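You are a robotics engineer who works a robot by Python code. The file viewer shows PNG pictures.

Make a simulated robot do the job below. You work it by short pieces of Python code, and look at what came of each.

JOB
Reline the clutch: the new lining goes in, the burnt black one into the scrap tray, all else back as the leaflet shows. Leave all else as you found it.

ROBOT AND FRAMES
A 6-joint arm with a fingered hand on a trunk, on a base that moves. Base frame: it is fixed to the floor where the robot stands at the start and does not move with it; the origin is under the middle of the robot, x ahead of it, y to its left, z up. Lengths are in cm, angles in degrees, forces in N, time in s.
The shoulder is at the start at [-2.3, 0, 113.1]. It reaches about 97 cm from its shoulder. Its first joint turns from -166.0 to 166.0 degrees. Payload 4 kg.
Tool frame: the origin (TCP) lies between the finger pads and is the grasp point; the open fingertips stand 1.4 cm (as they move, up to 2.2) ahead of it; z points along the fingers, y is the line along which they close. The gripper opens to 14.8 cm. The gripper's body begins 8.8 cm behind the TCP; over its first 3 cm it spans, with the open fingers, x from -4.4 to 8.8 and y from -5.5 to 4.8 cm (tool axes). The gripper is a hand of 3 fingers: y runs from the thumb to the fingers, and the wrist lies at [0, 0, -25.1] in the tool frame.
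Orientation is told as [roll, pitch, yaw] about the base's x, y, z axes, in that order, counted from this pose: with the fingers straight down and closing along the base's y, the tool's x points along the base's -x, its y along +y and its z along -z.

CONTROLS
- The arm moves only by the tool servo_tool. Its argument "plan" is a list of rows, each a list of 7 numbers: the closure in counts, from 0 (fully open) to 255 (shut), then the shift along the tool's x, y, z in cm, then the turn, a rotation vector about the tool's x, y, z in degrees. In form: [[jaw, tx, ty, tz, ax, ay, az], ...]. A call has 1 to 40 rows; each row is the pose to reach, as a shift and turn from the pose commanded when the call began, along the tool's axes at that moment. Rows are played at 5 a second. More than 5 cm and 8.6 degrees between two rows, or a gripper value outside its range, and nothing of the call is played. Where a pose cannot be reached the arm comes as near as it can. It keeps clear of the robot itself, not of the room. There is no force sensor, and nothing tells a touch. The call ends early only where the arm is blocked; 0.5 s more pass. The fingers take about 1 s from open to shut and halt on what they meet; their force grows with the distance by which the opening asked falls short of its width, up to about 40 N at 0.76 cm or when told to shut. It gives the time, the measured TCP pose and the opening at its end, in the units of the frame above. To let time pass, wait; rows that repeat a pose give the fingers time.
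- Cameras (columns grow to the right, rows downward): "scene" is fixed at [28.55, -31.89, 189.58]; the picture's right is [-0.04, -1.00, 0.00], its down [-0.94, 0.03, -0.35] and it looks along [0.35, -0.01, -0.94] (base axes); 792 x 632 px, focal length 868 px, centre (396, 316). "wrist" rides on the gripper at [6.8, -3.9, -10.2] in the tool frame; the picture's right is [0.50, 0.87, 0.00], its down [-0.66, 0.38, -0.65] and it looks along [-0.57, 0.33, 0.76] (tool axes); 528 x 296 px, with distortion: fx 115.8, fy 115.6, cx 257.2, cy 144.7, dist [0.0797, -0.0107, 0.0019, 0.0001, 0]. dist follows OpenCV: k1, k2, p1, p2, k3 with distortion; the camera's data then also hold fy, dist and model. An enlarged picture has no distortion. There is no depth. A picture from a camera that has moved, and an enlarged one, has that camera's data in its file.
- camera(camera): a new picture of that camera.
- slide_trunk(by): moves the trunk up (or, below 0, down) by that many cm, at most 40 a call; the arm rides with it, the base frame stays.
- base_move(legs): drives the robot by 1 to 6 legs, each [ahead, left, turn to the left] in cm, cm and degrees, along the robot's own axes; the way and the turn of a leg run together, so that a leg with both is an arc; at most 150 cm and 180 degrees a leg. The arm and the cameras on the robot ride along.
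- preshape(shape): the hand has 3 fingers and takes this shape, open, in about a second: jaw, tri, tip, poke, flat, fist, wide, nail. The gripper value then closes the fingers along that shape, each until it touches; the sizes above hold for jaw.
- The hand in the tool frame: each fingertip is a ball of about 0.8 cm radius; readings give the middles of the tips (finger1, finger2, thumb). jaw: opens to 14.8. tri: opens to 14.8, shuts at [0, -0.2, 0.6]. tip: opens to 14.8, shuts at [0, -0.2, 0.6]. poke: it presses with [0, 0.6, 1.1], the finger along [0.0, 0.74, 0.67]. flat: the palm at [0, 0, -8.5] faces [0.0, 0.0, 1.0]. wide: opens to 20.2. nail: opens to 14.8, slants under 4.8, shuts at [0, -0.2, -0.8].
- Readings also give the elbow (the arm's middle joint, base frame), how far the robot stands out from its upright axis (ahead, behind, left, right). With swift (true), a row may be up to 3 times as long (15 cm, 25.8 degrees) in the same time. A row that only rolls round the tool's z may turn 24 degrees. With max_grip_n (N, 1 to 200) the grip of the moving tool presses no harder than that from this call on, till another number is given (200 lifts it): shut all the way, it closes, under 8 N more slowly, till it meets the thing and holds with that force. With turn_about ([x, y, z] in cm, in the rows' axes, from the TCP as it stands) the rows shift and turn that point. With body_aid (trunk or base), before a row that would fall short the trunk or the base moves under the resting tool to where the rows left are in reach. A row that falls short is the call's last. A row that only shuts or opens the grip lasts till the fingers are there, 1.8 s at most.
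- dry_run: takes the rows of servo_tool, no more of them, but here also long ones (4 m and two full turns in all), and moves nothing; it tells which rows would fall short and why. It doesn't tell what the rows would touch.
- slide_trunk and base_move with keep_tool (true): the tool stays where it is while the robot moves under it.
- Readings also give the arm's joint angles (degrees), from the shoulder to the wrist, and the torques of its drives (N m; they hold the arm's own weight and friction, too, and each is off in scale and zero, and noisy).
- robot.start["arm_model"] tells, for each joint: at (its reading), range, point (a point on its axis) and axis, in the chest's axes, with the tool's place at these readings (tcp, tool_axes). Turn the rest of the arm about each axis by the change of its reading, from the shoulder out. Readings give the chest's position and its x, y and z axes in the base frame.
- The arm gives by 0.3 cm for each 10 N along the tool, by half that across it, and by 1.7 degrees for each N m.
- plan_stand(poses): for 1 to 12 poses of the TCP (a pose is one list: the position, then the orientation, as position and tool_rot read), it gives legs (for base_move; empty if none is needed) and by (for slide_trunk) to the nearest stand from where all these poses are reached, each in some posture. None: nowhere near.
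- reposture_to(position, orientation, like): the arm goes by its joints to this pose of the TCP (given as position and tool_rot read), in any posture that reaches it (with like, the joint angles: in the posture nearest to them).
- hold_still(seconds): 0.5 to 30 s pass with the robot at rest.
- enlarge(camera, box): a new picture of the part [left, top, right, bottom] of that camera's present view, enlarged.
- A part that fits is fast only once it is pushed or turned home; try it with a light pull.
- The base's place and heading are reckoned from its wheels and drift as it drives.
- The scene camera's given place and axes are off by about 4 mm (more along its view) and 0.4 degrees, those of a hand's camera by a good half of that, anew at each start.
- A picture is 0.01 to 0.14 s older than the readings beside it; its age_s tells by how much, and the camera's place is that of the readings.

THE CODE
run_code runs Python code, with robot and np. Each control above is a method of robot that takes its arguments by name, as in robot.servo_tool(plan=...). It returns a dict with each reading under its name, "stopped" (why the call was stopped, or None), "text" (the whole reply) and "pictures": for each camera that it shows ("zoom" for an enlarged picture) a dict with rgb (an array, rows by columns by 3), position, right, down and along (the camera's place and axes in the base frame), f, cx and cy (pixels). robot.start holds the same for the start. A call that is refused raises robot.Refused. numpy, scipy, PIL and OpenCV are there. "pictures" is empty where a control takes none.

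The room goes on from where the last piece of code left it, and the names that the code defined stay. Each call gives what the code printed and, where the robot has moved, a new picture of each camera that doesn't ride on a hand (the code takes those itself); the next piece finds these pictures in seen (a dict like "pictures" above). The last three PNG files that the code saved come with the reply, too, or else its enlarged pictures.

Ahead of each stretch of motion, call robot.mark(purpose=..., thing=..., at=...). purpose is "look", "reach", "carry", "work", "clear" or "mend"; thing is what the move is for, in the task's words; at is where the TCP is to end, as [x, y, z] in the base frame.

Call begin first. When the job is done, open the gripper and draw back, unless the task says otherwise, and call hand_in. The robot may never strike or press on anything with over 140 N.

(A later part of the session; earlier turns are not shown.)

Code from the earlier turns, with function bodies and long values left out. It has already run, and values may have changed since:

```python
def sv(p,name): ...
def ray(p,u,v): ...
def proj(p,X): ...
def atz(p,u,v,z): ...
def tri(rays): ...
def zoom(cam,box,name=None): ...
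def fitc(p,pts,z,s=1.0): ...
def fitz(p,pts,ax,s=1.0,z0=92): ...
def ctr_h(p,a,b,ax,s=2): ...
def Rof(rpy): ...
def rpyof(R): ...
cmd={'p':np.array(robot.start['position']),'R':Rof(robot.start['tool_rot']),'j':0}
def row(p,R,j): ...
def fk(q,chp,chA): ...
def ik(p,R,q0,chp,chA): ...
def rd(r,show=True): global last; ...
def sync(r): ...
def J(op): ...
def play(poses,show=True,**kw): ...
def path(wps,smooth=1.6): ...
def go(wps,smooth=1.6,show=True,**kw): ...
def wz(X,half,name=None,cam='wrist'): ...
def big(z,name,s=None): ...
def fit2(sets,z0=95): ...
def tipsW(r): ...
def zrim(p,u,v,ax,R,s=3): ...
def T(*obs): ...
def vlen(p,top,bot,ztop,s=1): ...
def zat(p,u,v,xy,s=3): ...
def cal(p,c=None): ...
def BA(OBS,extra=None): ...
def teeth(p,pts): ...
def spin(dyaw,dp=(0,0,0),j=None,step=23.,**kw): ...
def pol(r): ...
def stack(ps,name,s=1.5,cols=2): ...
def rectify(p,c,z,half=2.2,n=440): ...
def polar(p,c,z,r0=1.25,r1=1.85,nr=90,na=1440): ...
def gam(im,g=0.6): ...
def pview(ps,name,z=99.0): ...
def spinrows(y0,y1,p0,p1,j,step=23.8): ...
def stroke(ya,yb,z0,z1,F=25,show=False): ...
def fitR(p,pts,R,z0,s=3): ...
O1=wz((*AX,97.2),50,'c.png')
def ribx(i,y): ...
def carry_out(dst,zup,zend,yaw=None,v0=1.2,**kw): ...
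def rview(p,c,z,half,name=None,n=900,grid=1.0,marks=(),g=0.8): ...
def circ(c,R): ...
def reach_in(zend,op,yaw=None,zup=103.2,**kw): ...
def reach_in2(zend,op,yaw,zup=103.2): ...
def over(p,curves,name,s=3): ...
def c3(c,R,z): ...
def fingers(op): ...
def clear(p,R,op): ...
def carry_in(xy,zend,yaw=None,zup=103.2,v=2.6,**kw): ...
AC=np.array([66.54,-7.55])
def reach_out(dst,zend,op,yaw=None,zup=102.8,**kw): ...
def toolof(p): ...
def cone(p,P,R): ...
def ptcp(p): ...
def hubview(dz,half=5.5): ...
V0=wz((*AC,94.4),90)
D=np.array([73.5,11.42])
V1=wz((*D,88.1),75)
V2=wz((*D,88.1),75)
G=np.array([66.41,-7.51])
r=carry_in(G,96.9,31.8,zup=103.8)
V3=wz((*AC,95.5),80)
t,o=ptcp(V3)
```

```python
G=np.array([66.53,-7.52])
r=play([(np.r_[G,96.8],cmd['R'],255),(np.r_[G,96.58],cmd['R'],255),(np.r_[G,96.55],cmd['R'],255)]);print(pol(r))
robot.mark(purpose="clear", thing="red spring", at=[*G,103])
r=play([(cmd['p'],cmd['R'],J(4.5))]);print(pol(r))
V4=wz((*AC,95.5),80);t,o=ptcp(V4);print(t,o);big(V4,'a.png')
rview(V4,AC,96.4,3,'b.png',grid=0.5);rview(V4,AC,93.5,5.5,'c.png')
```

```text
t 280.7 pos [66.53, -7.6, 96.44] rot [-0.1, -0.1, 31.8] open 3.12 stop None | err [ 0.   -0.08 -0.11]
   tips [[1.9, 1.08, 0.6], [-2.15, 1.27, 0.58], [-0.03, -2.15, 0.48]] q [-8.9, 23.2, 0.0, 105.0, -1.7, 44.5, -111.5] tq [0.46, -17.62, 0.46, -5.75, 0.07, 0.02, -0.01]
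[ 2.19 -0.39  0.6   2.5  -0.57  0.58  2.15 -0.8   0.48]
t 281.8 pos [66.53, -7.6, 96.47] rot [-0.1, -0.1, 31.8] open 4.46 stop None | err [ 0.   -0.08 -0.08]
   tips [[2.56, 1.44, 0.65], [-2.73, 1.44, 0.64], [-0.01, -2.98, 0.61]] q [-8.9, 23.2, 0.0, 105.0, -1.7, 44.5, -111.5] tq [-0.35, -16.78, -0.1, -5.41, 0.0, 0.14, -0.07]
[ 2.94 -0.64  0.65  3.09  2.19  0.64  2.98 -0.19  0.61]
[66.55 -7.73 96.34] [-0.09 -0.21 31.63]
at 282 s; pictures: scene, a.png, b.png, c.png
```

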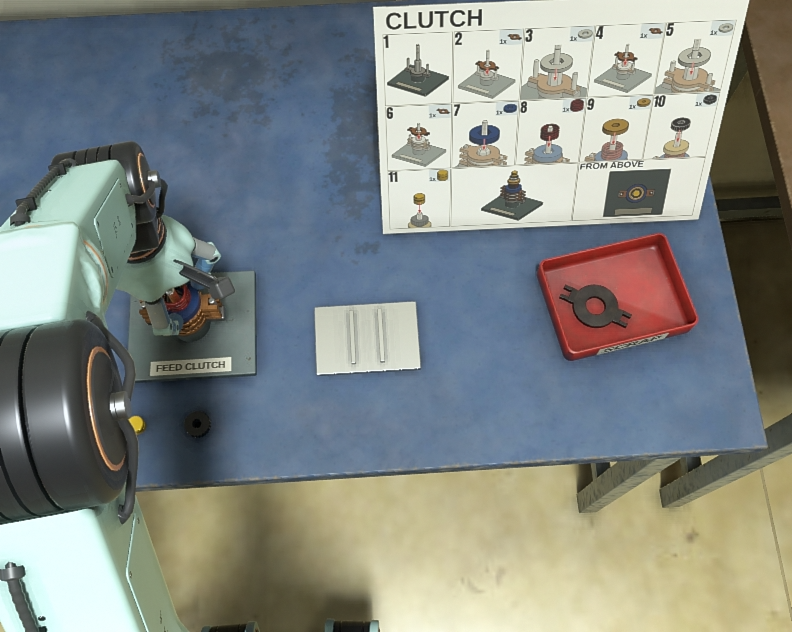

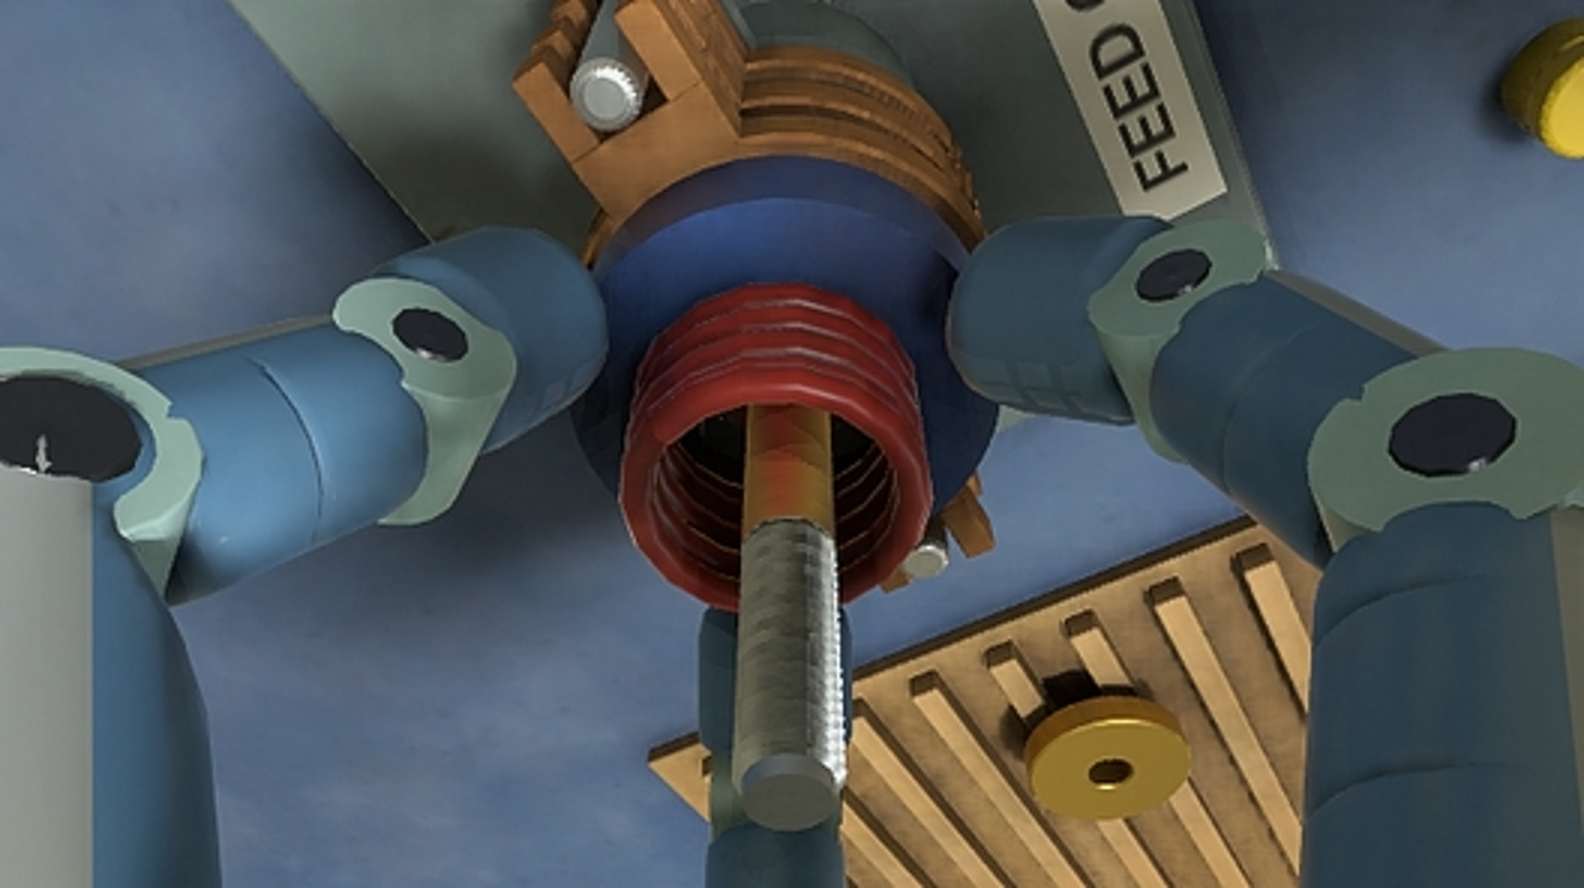

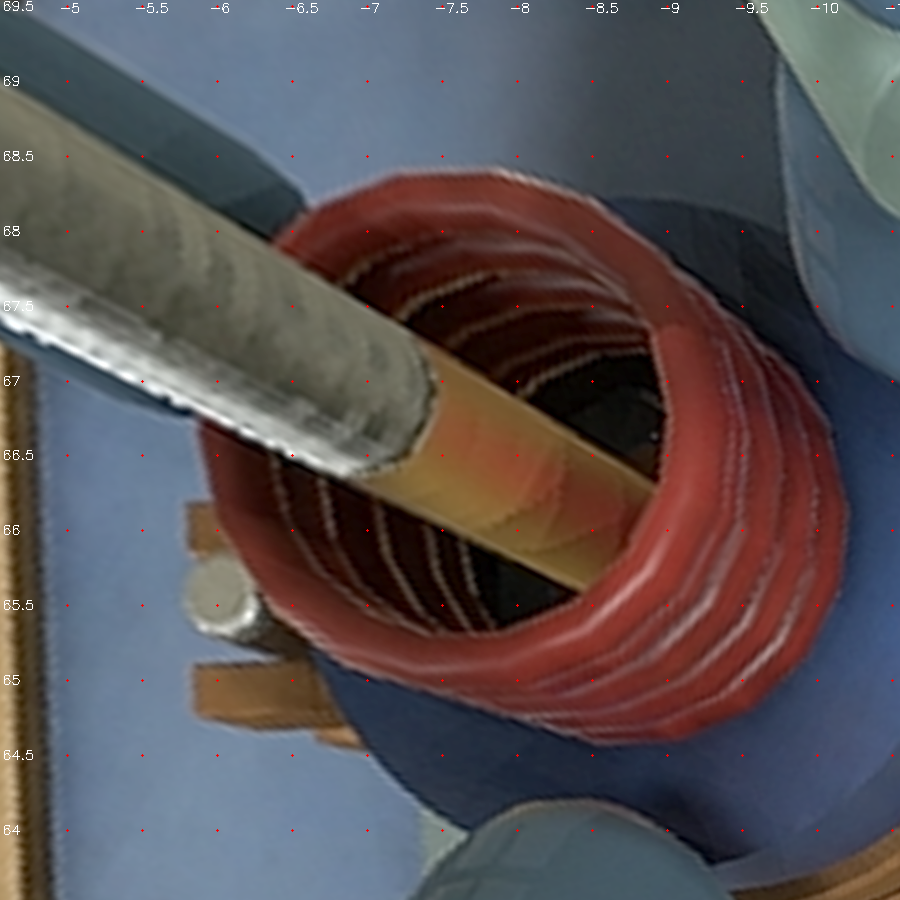

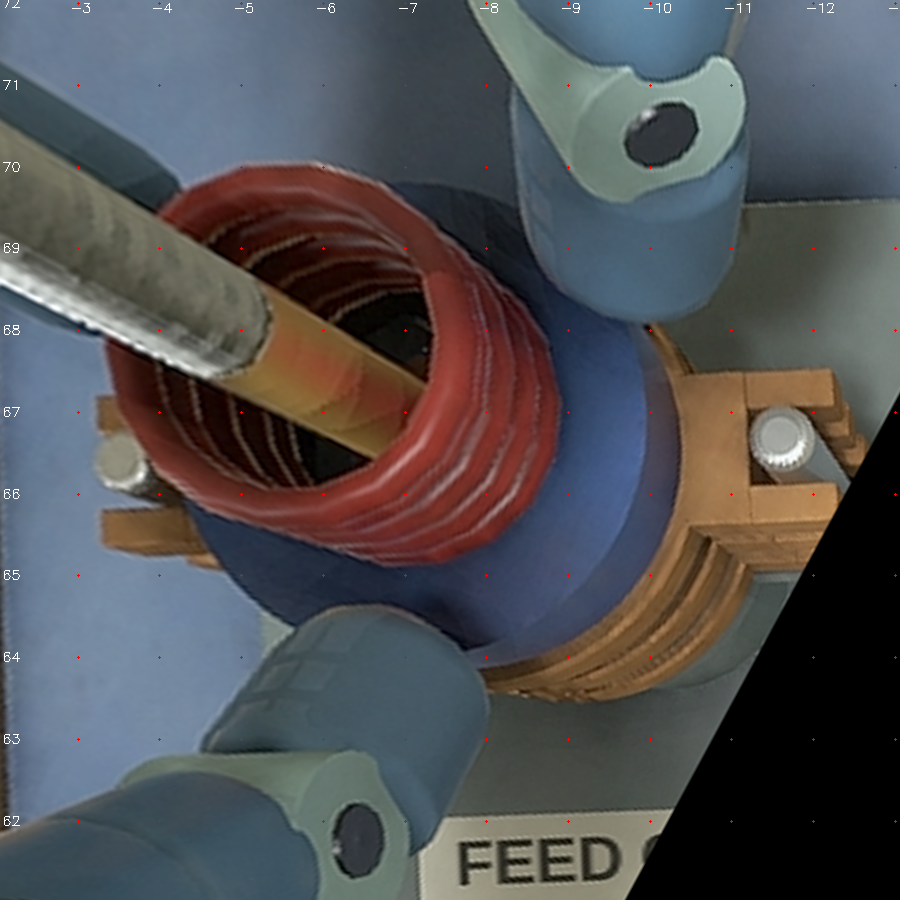

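```python
D=np.array([66.77,10.95])
robot.mark(purpose="reach", thing="brass washer", at=[*D,87.9])
r=reach_out(D,87.98,5.5,31.8);print(pol(r))
V5=wz((*D,87.4),75);t,o=ptcp(V5);print(t,o);rview(V5,t[:2],87.4,3,'b.png',grid=0.5)
V6=wz((*AC,95),50,'a.png',cam='scene')
```

```text
t 284.7 pos [66.79, 10.82, 88.08] rot [-0.1, 0.0, 31.8] open 5.47 stop None | err [ 0.02 -0.13  0.1 ]
   tips [[3.07, 1.78, 0.59], [-3.1, 1.84, 0.56], [-0.02, -3.37, 0.61]] q [-28.0, 39.6, 0.0, 92.3, -5.3, 41.7, -89.7] tq [-0.67, -19.53, 0.44, -4.53, 0.06, -0.03, -0.06]
[ 3.55  0.11  0.59  3.6  -0.69  0.56  3.37 -0.34  0.61]
[66.8  10.79 87.81] [-0.03 -0.16 31.71]
at 285 s; pictures: scene, b.png, a.png
```

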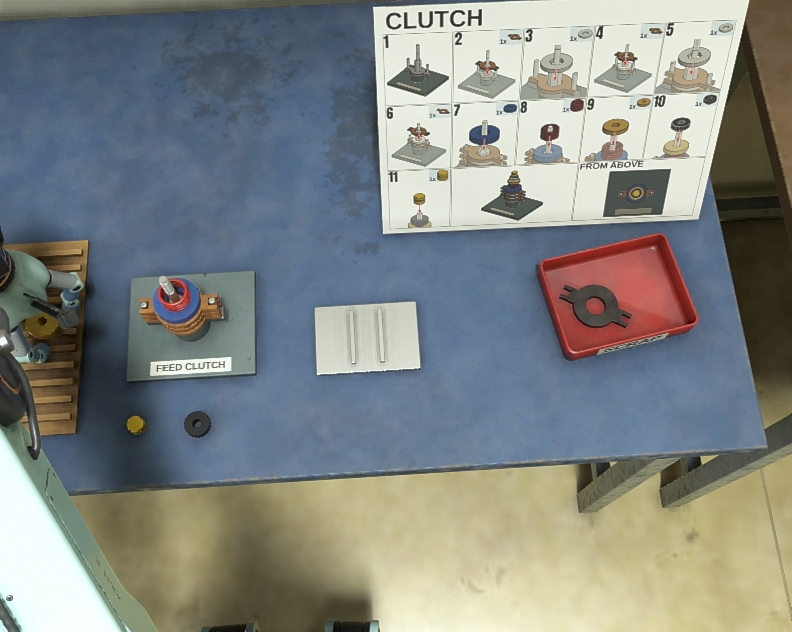

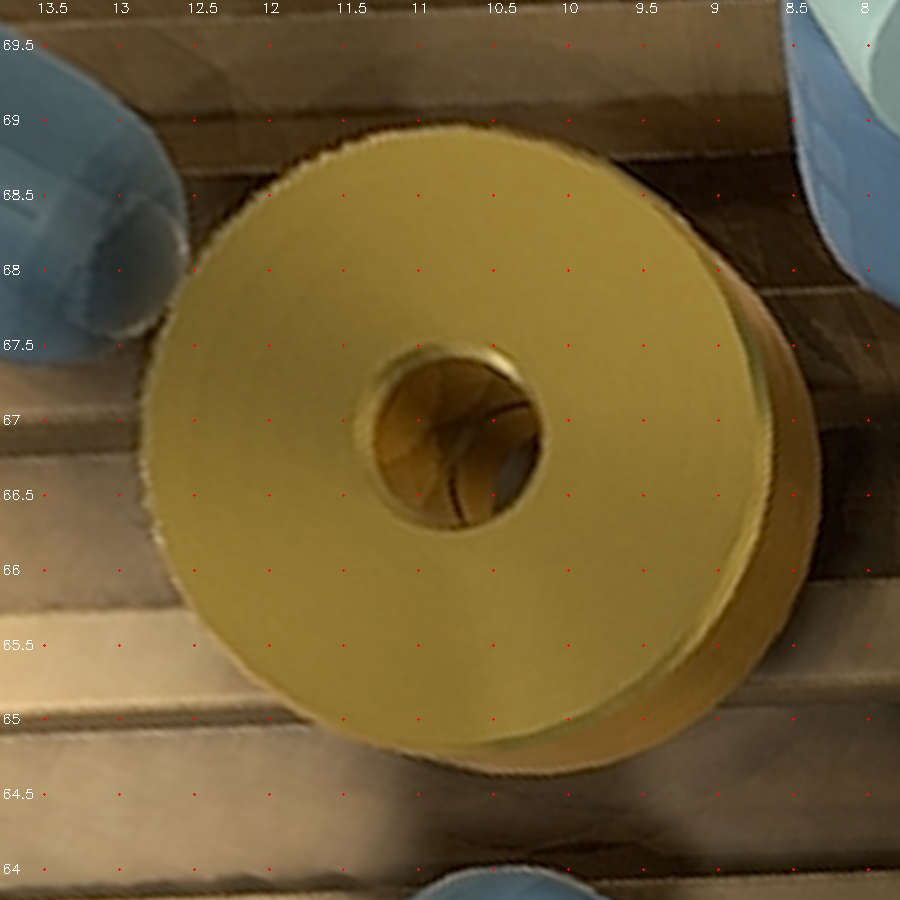

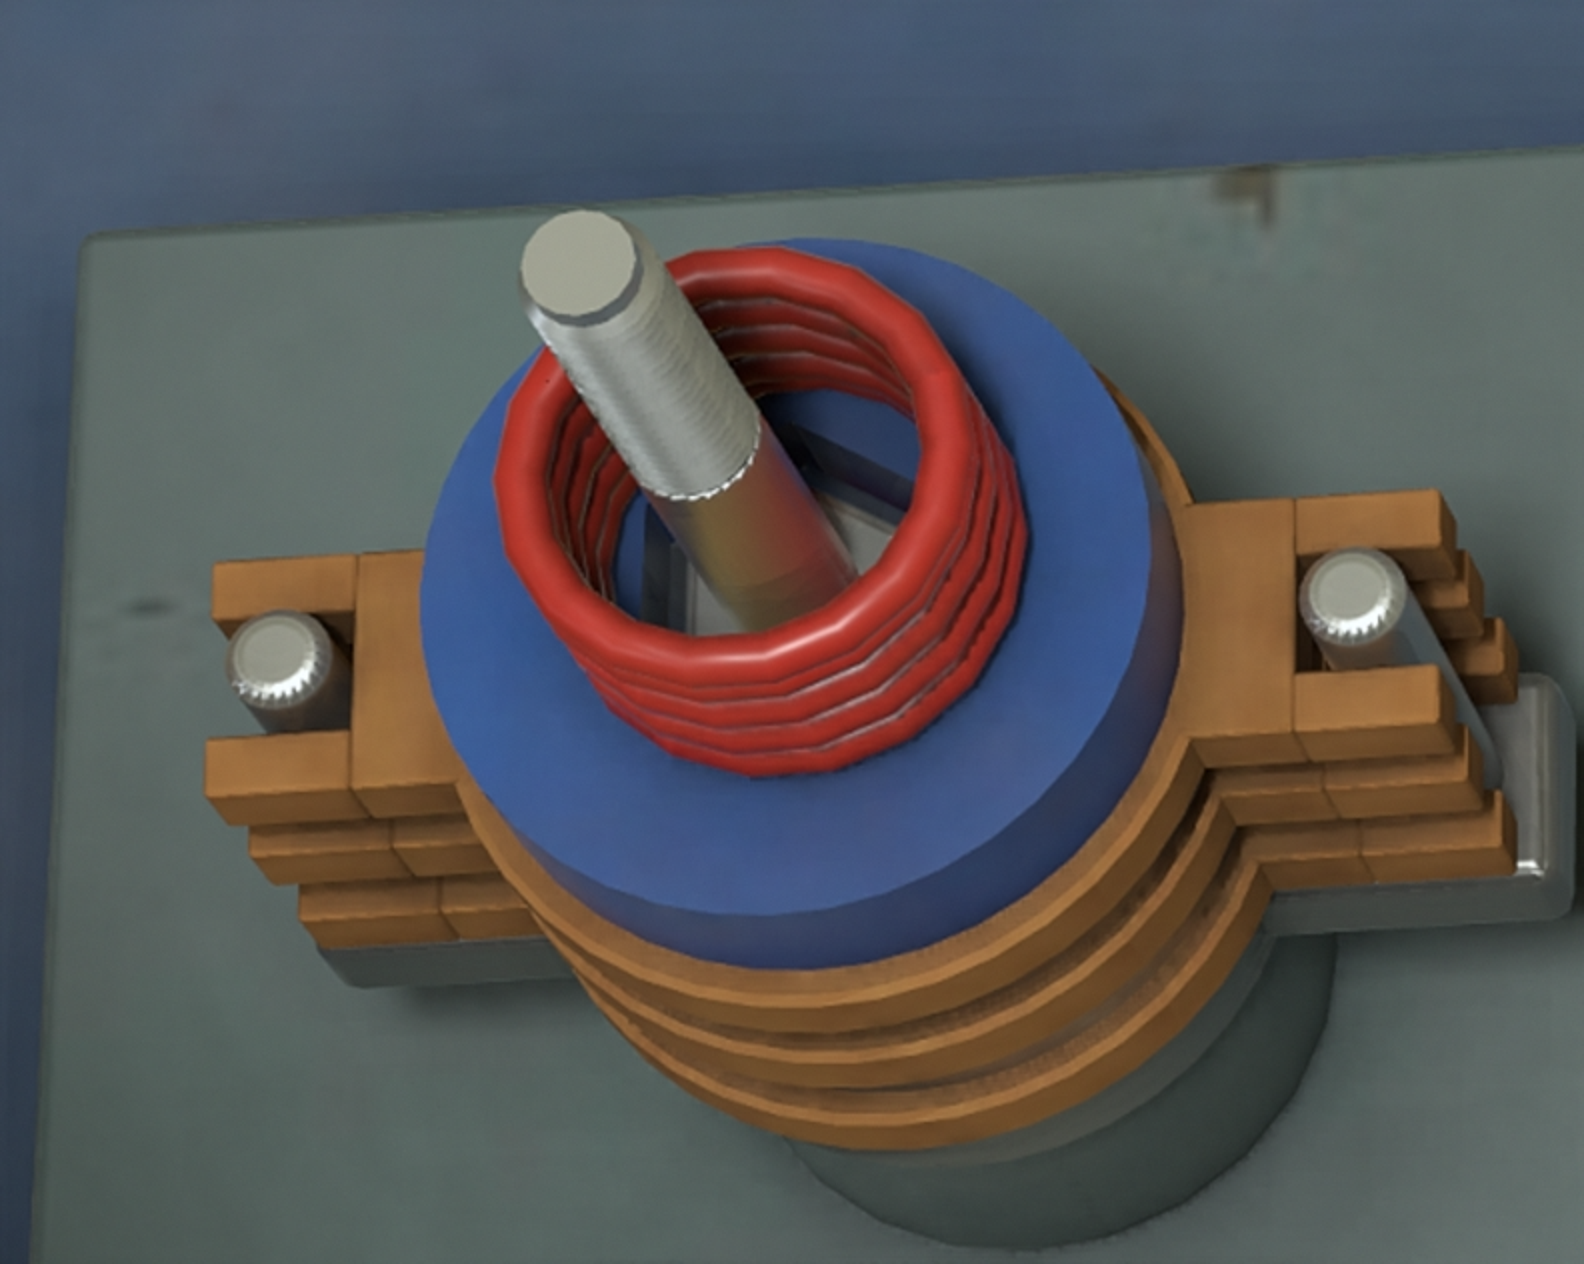

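```python
D=np.array([66.83,10.93])
r=play([(np.r_[D,87.98],cmd['R'],255)],max_grip_n=9);print(pol(r))
V7=wz((*D,87.4),75);t,o=ptcp(V7);print(t,o);rview(V7,t[:2],87.4,2.5,'b.png',grid=0.5)
```

```text
t 286.0 pos [66.84, 10.8, 87.91] rot [-0.1, -0.1, 31.8] open 3.63 stop None | err [ 0.01 -0.13 -0.07]
   tips [[2.13, 1.27, 0.62], [-2.21, 1.18, 0.63], [-0.07, -2.53, 0.64]] q [-27.9, 39.6, 0.0, 92.2, -5.3, 41.7, -89.8] tq [-0.95, -21.3, 0.18, -5.49, 0.07, 0.16, -0.02]
[ 2.48  0.81  0.62  2.51  1.9   0.63  2.53 -1.58  0.64]
[66.97 10.78 87.82] [-0.04 -0.28 31.72]
at 286 s; pictures: scene, b.png
```

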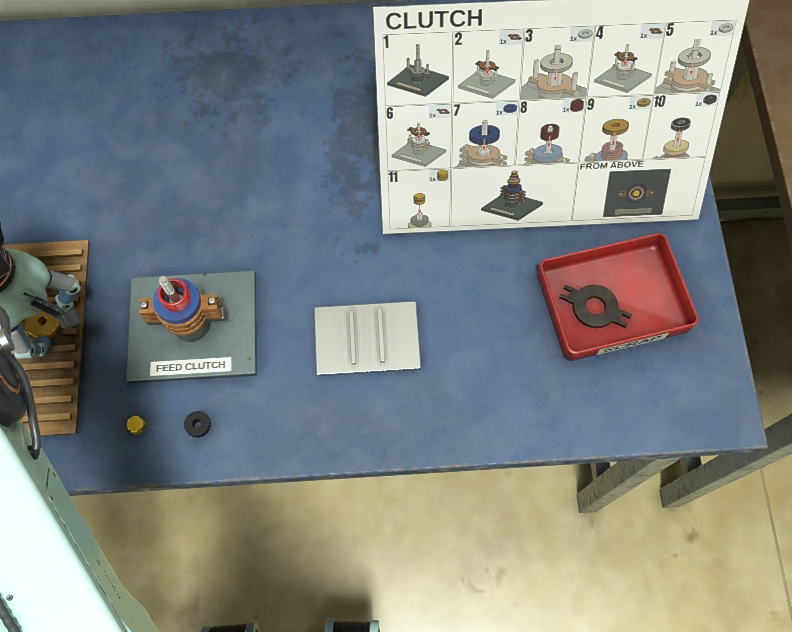

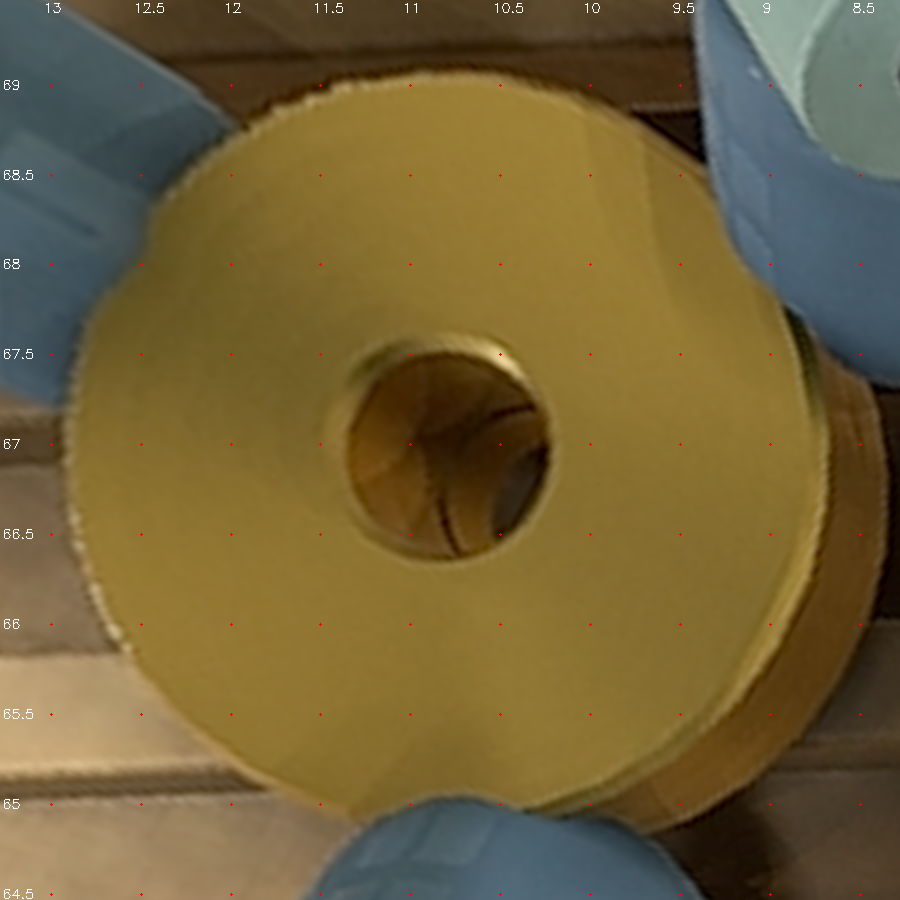

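```python
def carry_top(xy,zend,yaw=None,zup=104.0,**kw):
    p=cmd['p'];xy=np.array(xy);d=xy-p[:2];u=d/np.linalg.norm(d);y0=cmd['yaw'];yaw=y0 if yaw is None else yaw
    w=[((*p[:2],p[2]+1.0),None,None,0.8),((*p[:2],p[2]+3.5),None,None,2.2),((*(p[:2]+u*1.5),p[2]+10),y0+0.15*(yaw-y0),None,4),((*(xy-u*7),zup),y0+0.75*(yaw-y0),None,4),((*xy,zup),yaw,None,3.0),((*xy,zend),None,None,0.9)]
    return go(w,**kw)
G=np.array([66.50,-7.46])
robot.mark(purpose="carry", thing="brass washer", at=[*G,97.9])
r=carry_top(G,102.8);print(pol(r))
V8=wz((*AC,98),80);t,o=ptcp(V8);print(t,o);big(V8,'a.png')
rview(V8,AC,t[2]-0.42,2.5,'b.png',grid=0.5);rview(V8,AC,93.5,5.5,'c.png')
```

```text
t 289.1 pos [66.35, -7.45, 102.94] rot [-0.1, -0.1, 31.8] open 3.59 stop None | err [-0.15  0.01  0.14]
   tips [[2.13, 1.27, 0.62], [-2.22, 1.22, 0.49], [0.06, -2.46, 0.51]] q [-9.2, 17.6, 0.0, 101.9, -1.5, 53.3, -111.4] tq [-0.42, -15.93, -0.03, -6.55, 0.02, 0.01, 0.03]
[2.48 0.81 0.62 2.53 1.21 0.49 2.46 1.4  0.51]
[ 66.52  -7.68 102.75] [-0.08 -0.17 31.67]
at 289 s; pictures: scene, a.png, b.png, c.png
```

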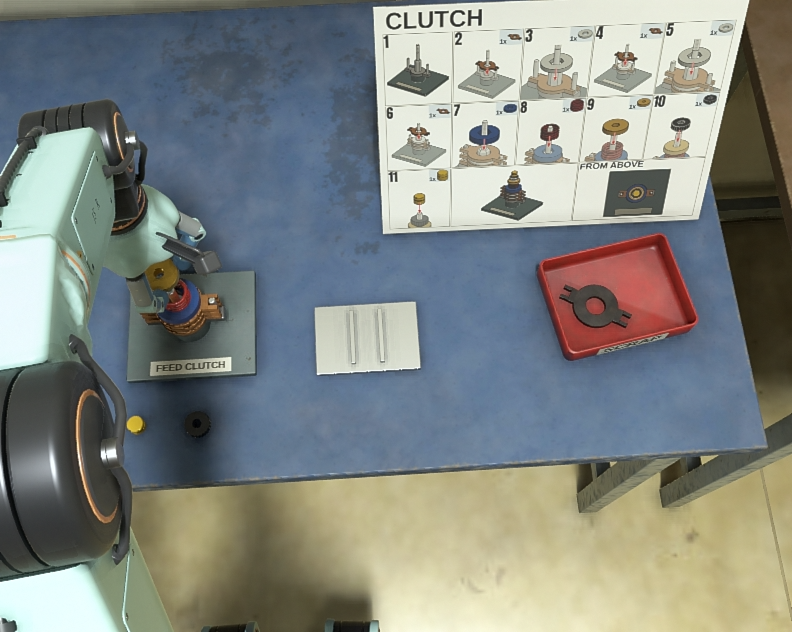

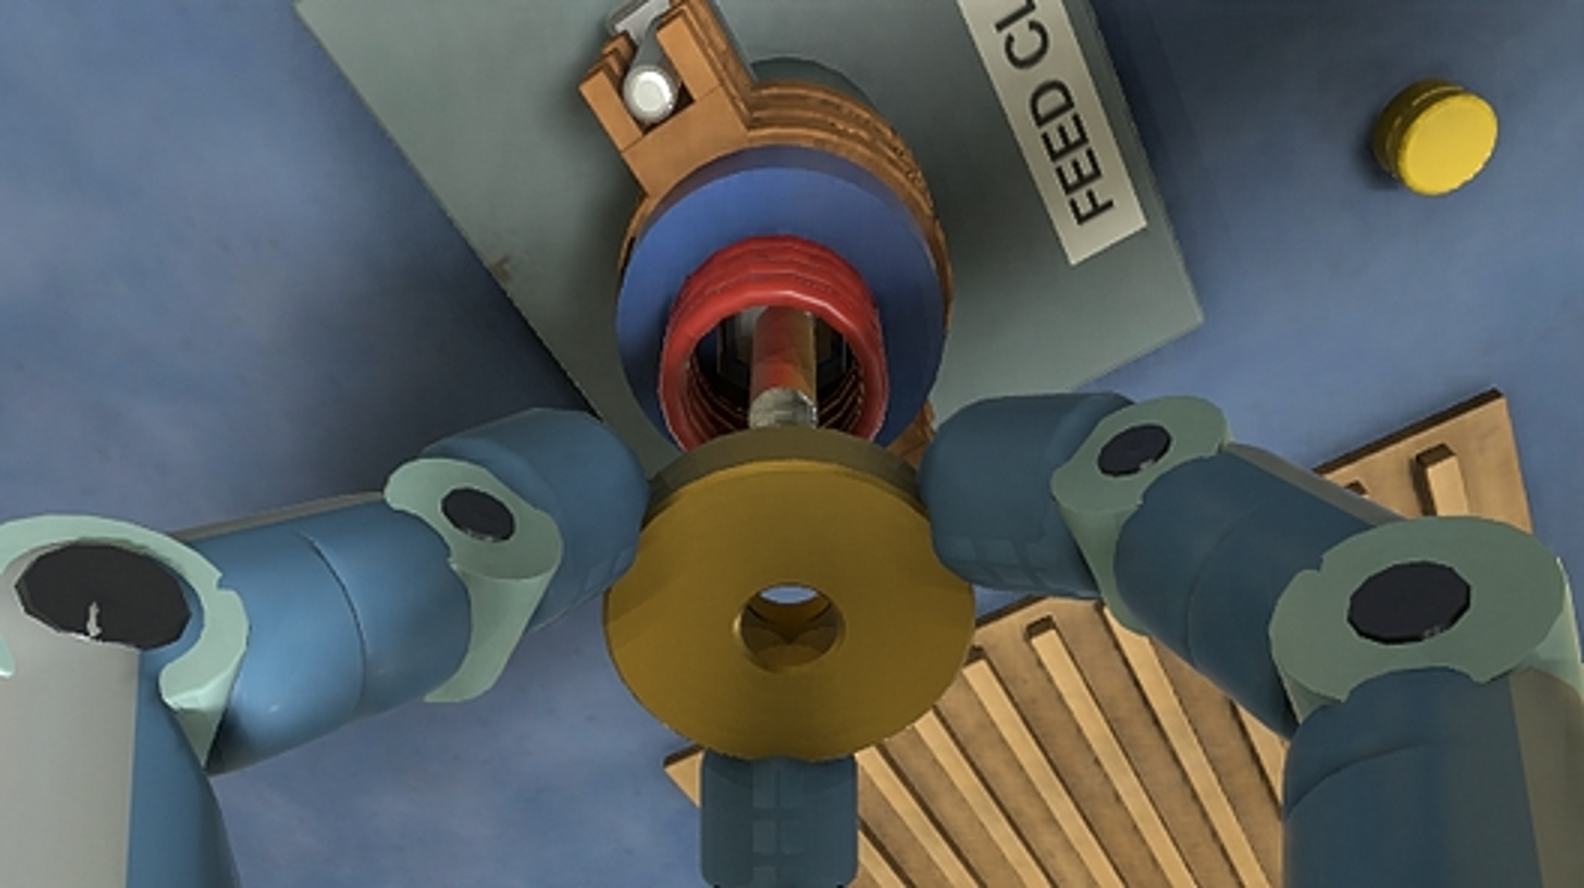

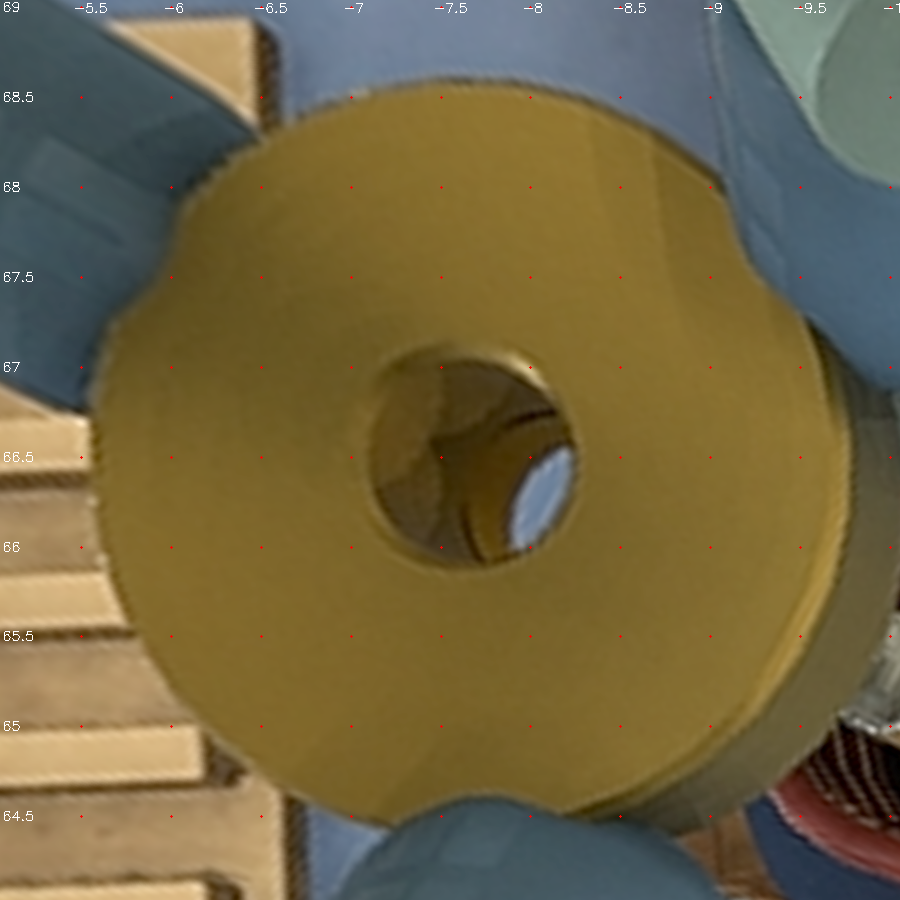

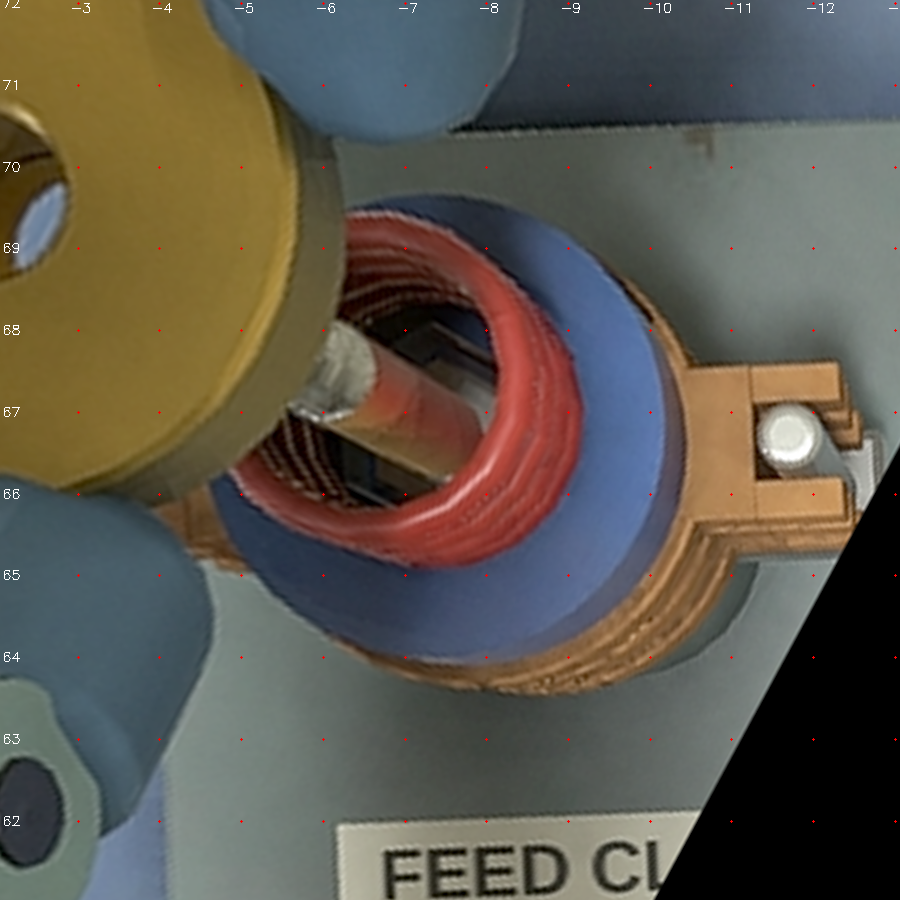

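```python
G=np.array([66.55,-7.50])
r=go([((*G,102.5),None,None,0.35),((*G,101.4),None,None,0.45)]);print(pol(r))
if abs(r['position'][2]-101.35)<0.22 and r['joint torques'][1]<-14.5:
    G=np.array([66.57,-7.52])
    r=go([((*G,98.8),None,None,1.0),((*G,97.98),None,None,0.4)]);print(pol(r))
V9=wz((*AC,r['position'][2]-0.4),70);t,o=ptcp(V9);print(t,o,ptcp(O1));over(V9,[c3(AC,2.1,97.4)],'a.png');over(O1,[c3((66.47,-7.46),2.1,97.4)],'b.png')
```

```text
t 290.6 pos [66.62, -7.44, 101.3] rot [-0.1, -0.1, 31.8] open 3.58 stop None | err [ 0.07  0.06 -0.1 ]
   tips [[2.33, 1.25, 0.63], [-2.22, 1.22, 0.49], [-0.01, -2.45, 0.61]] q [-9.1, 18.8, 0.0, 102.7, -1.6, 51.2, -111.5] tq [0.02, -16.93, 0.14, -6.69, 0.11, -0.03, -0.1]
[ 2.64 -1.79  0.63  2.53  1.21  0.49  2.45 -0.23  0.61]
t 292.2 pos [66.65, -7.53, 98.18] rot [0.0, -0.1, 31.8] open 3.63 stop None | err [ 0.08 -0.01  0.2 ]
   tips [[2.19, 1.2, 0.49], [-2.22, 1.22, 0.49], [-0.01, -2.45, 0.61]] q [-9.0, 21.7, 0.0, 104.0, -1.5, 47.0, -111.6] tq [0.67, -13.15, 0.01, -3.91, -0.09, -0.05, -0.08]
[ 2.5  -1.28  0.49  2.53  1.21  0.49  2.45 -0.23  0.61]
[66.59 -7.57 98.12] [ 0.   -0.16 31.74] (array([66.43, -7.42, 97.58]), array([ 0.01,  0.08, 31.81]))
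at 292 s; pictures: scene, a.png, b.png
```

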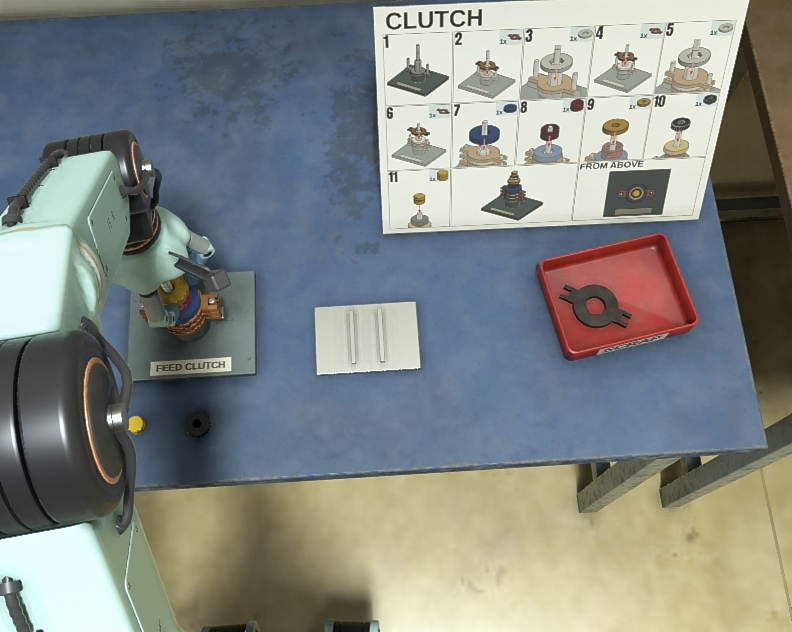

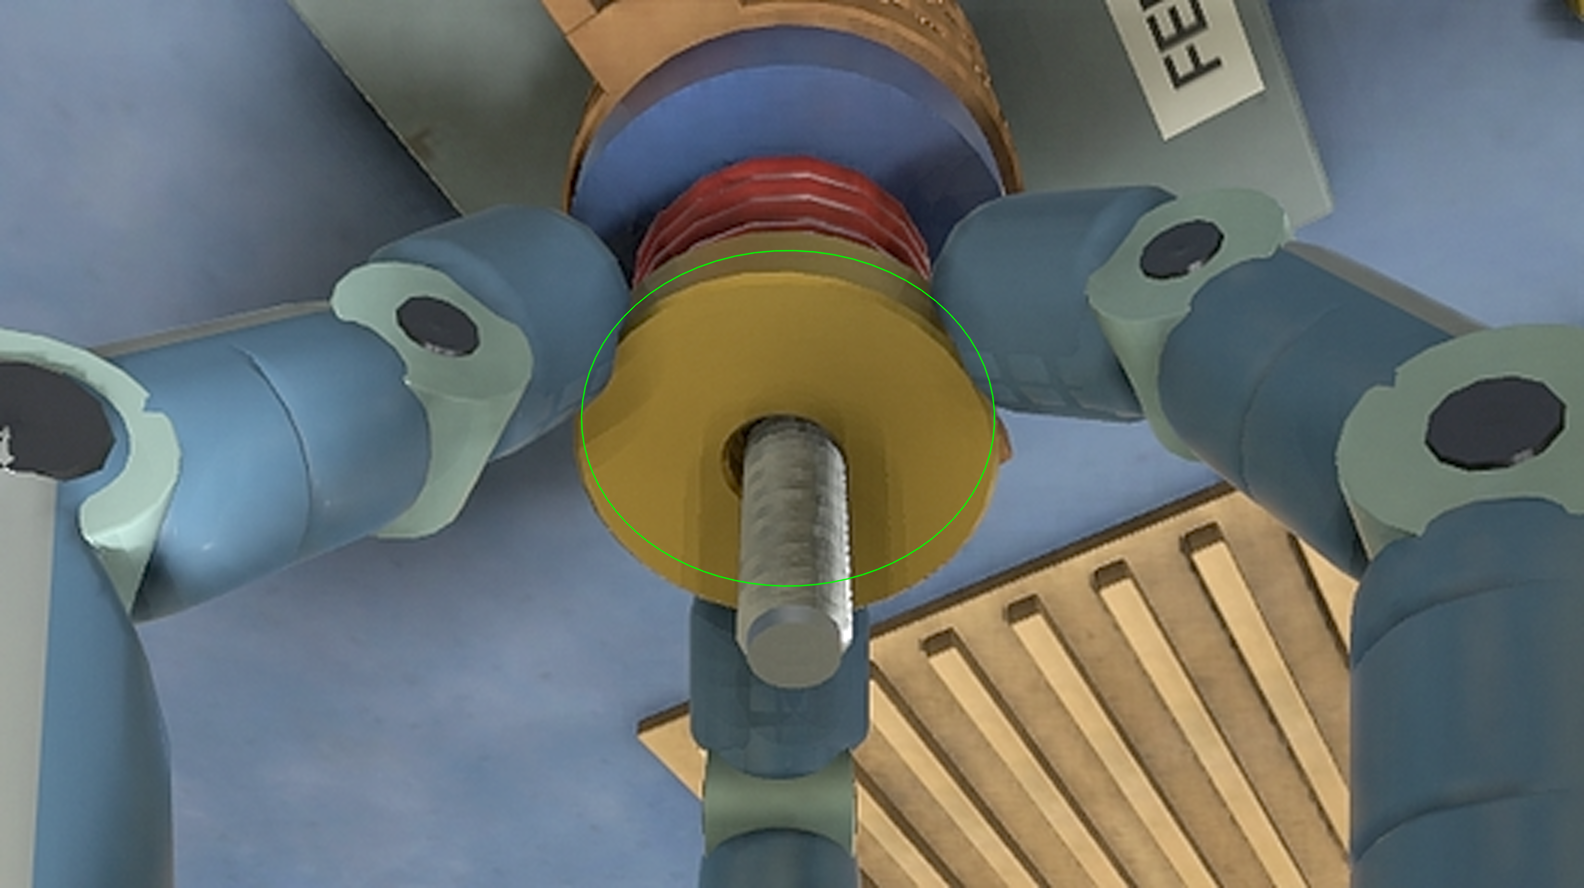

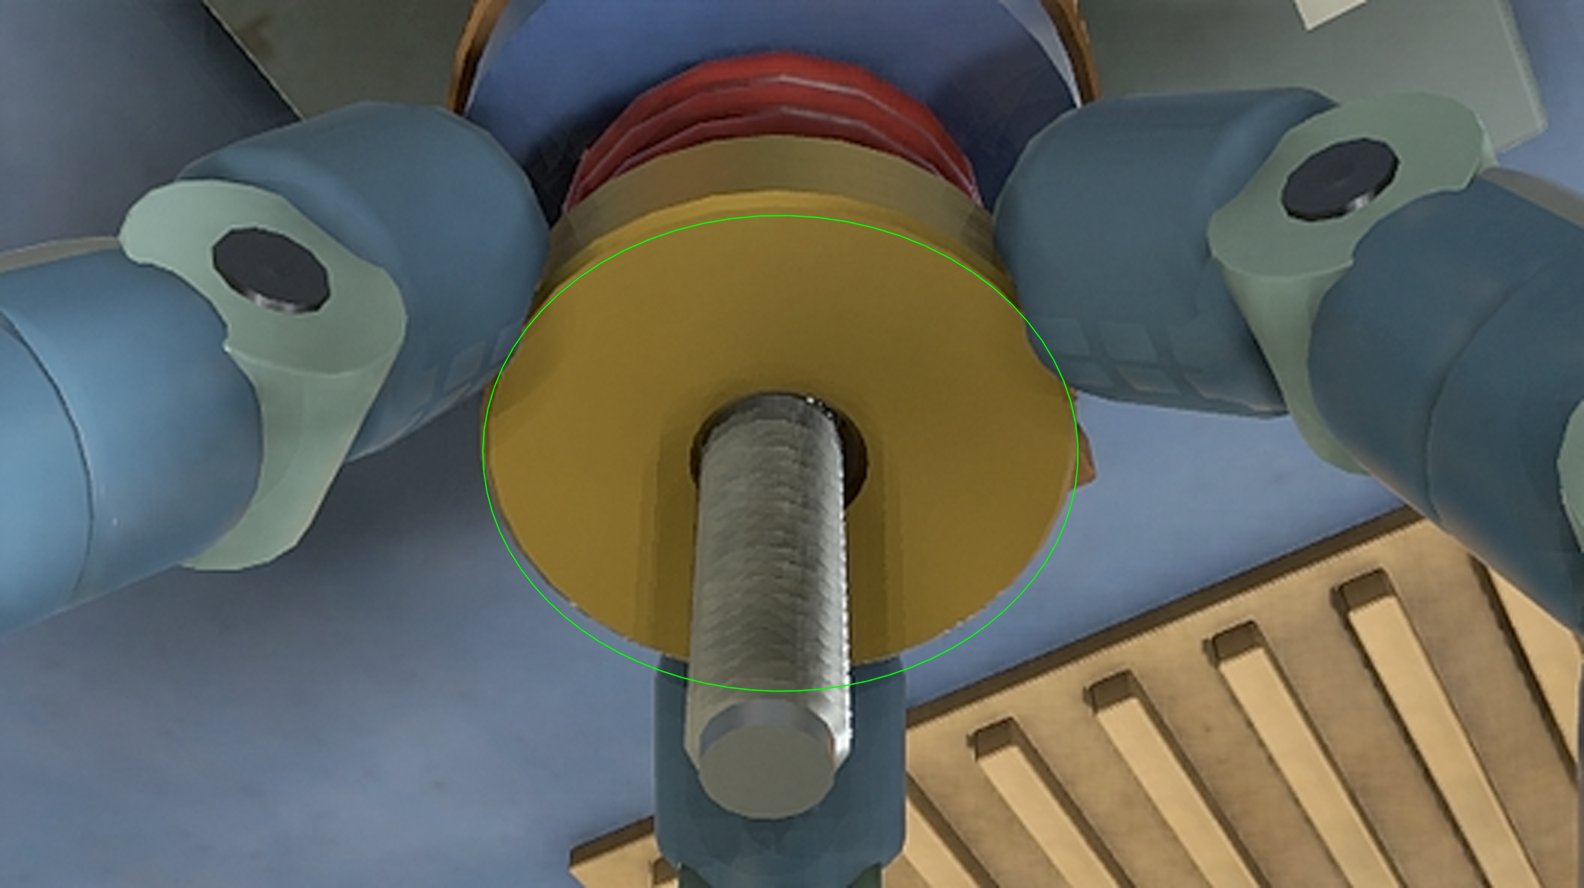

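```python
q=cal(V9)
print('spindle top',atz(q,794/3,654/3,100.5),'washer hole',atz(q,785/3,459/3,t[2]-0.42))
Va=wz((*AC,95.5),75);print(ptcp(Va));big(Va,'a.png')
Vb=wz((*AC,96),40,'b.png',cam='scene')
# spring top ring in the scene picture taken before the washer came
for name,pts,z in [('spring_in',[(760,296),(850,320),(905,375),(921,450),(900,540),(835,605),(750,633),(680,632),(600,595),(556,520),(556,440)],96.42),
                   ('blue',[(810,238),(930,255),(1050,330),(1125,440),(1148,540),(1120,690),(1030,815),(900,895),(770,914),(620,885),(500,800),(435,690),(421,590),(450,470)],94.4),
                   ('tip',[(582,210),(620,225),(636,262),(620,300),(580,316),(540,300),(522,262),(540,225)],100.5)]:
    print(name,fitc(V6,pts,z,2))
print('pins',atz(V6,277/2,652/2,93.5),atz(V6,1350/2,588/2,93.5))
```

```text
spindle top [ 66.5   -7.51 100.5 ] washer hole [66.6  -7.49 97.7 ]
(array([66.59, -7.57, 98.12]), array([ 0.  , -0.16, 31.74]))
spring_in (array([67.31, -7.44,  1.35]), np.float64(0.0201486915397584))
blue (array([67.25, -7.33,  2.7 ]), np.float64(0.05217662098179732))
tip (array([67.19, -7.32,  0.4 ]), np.float64(0.023677377491827967))
pins [67.13 -3.31 93.5 ] [ 67.35 -11.33  93.5 ]
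at 292 s; pictures: a.png, b.png
```

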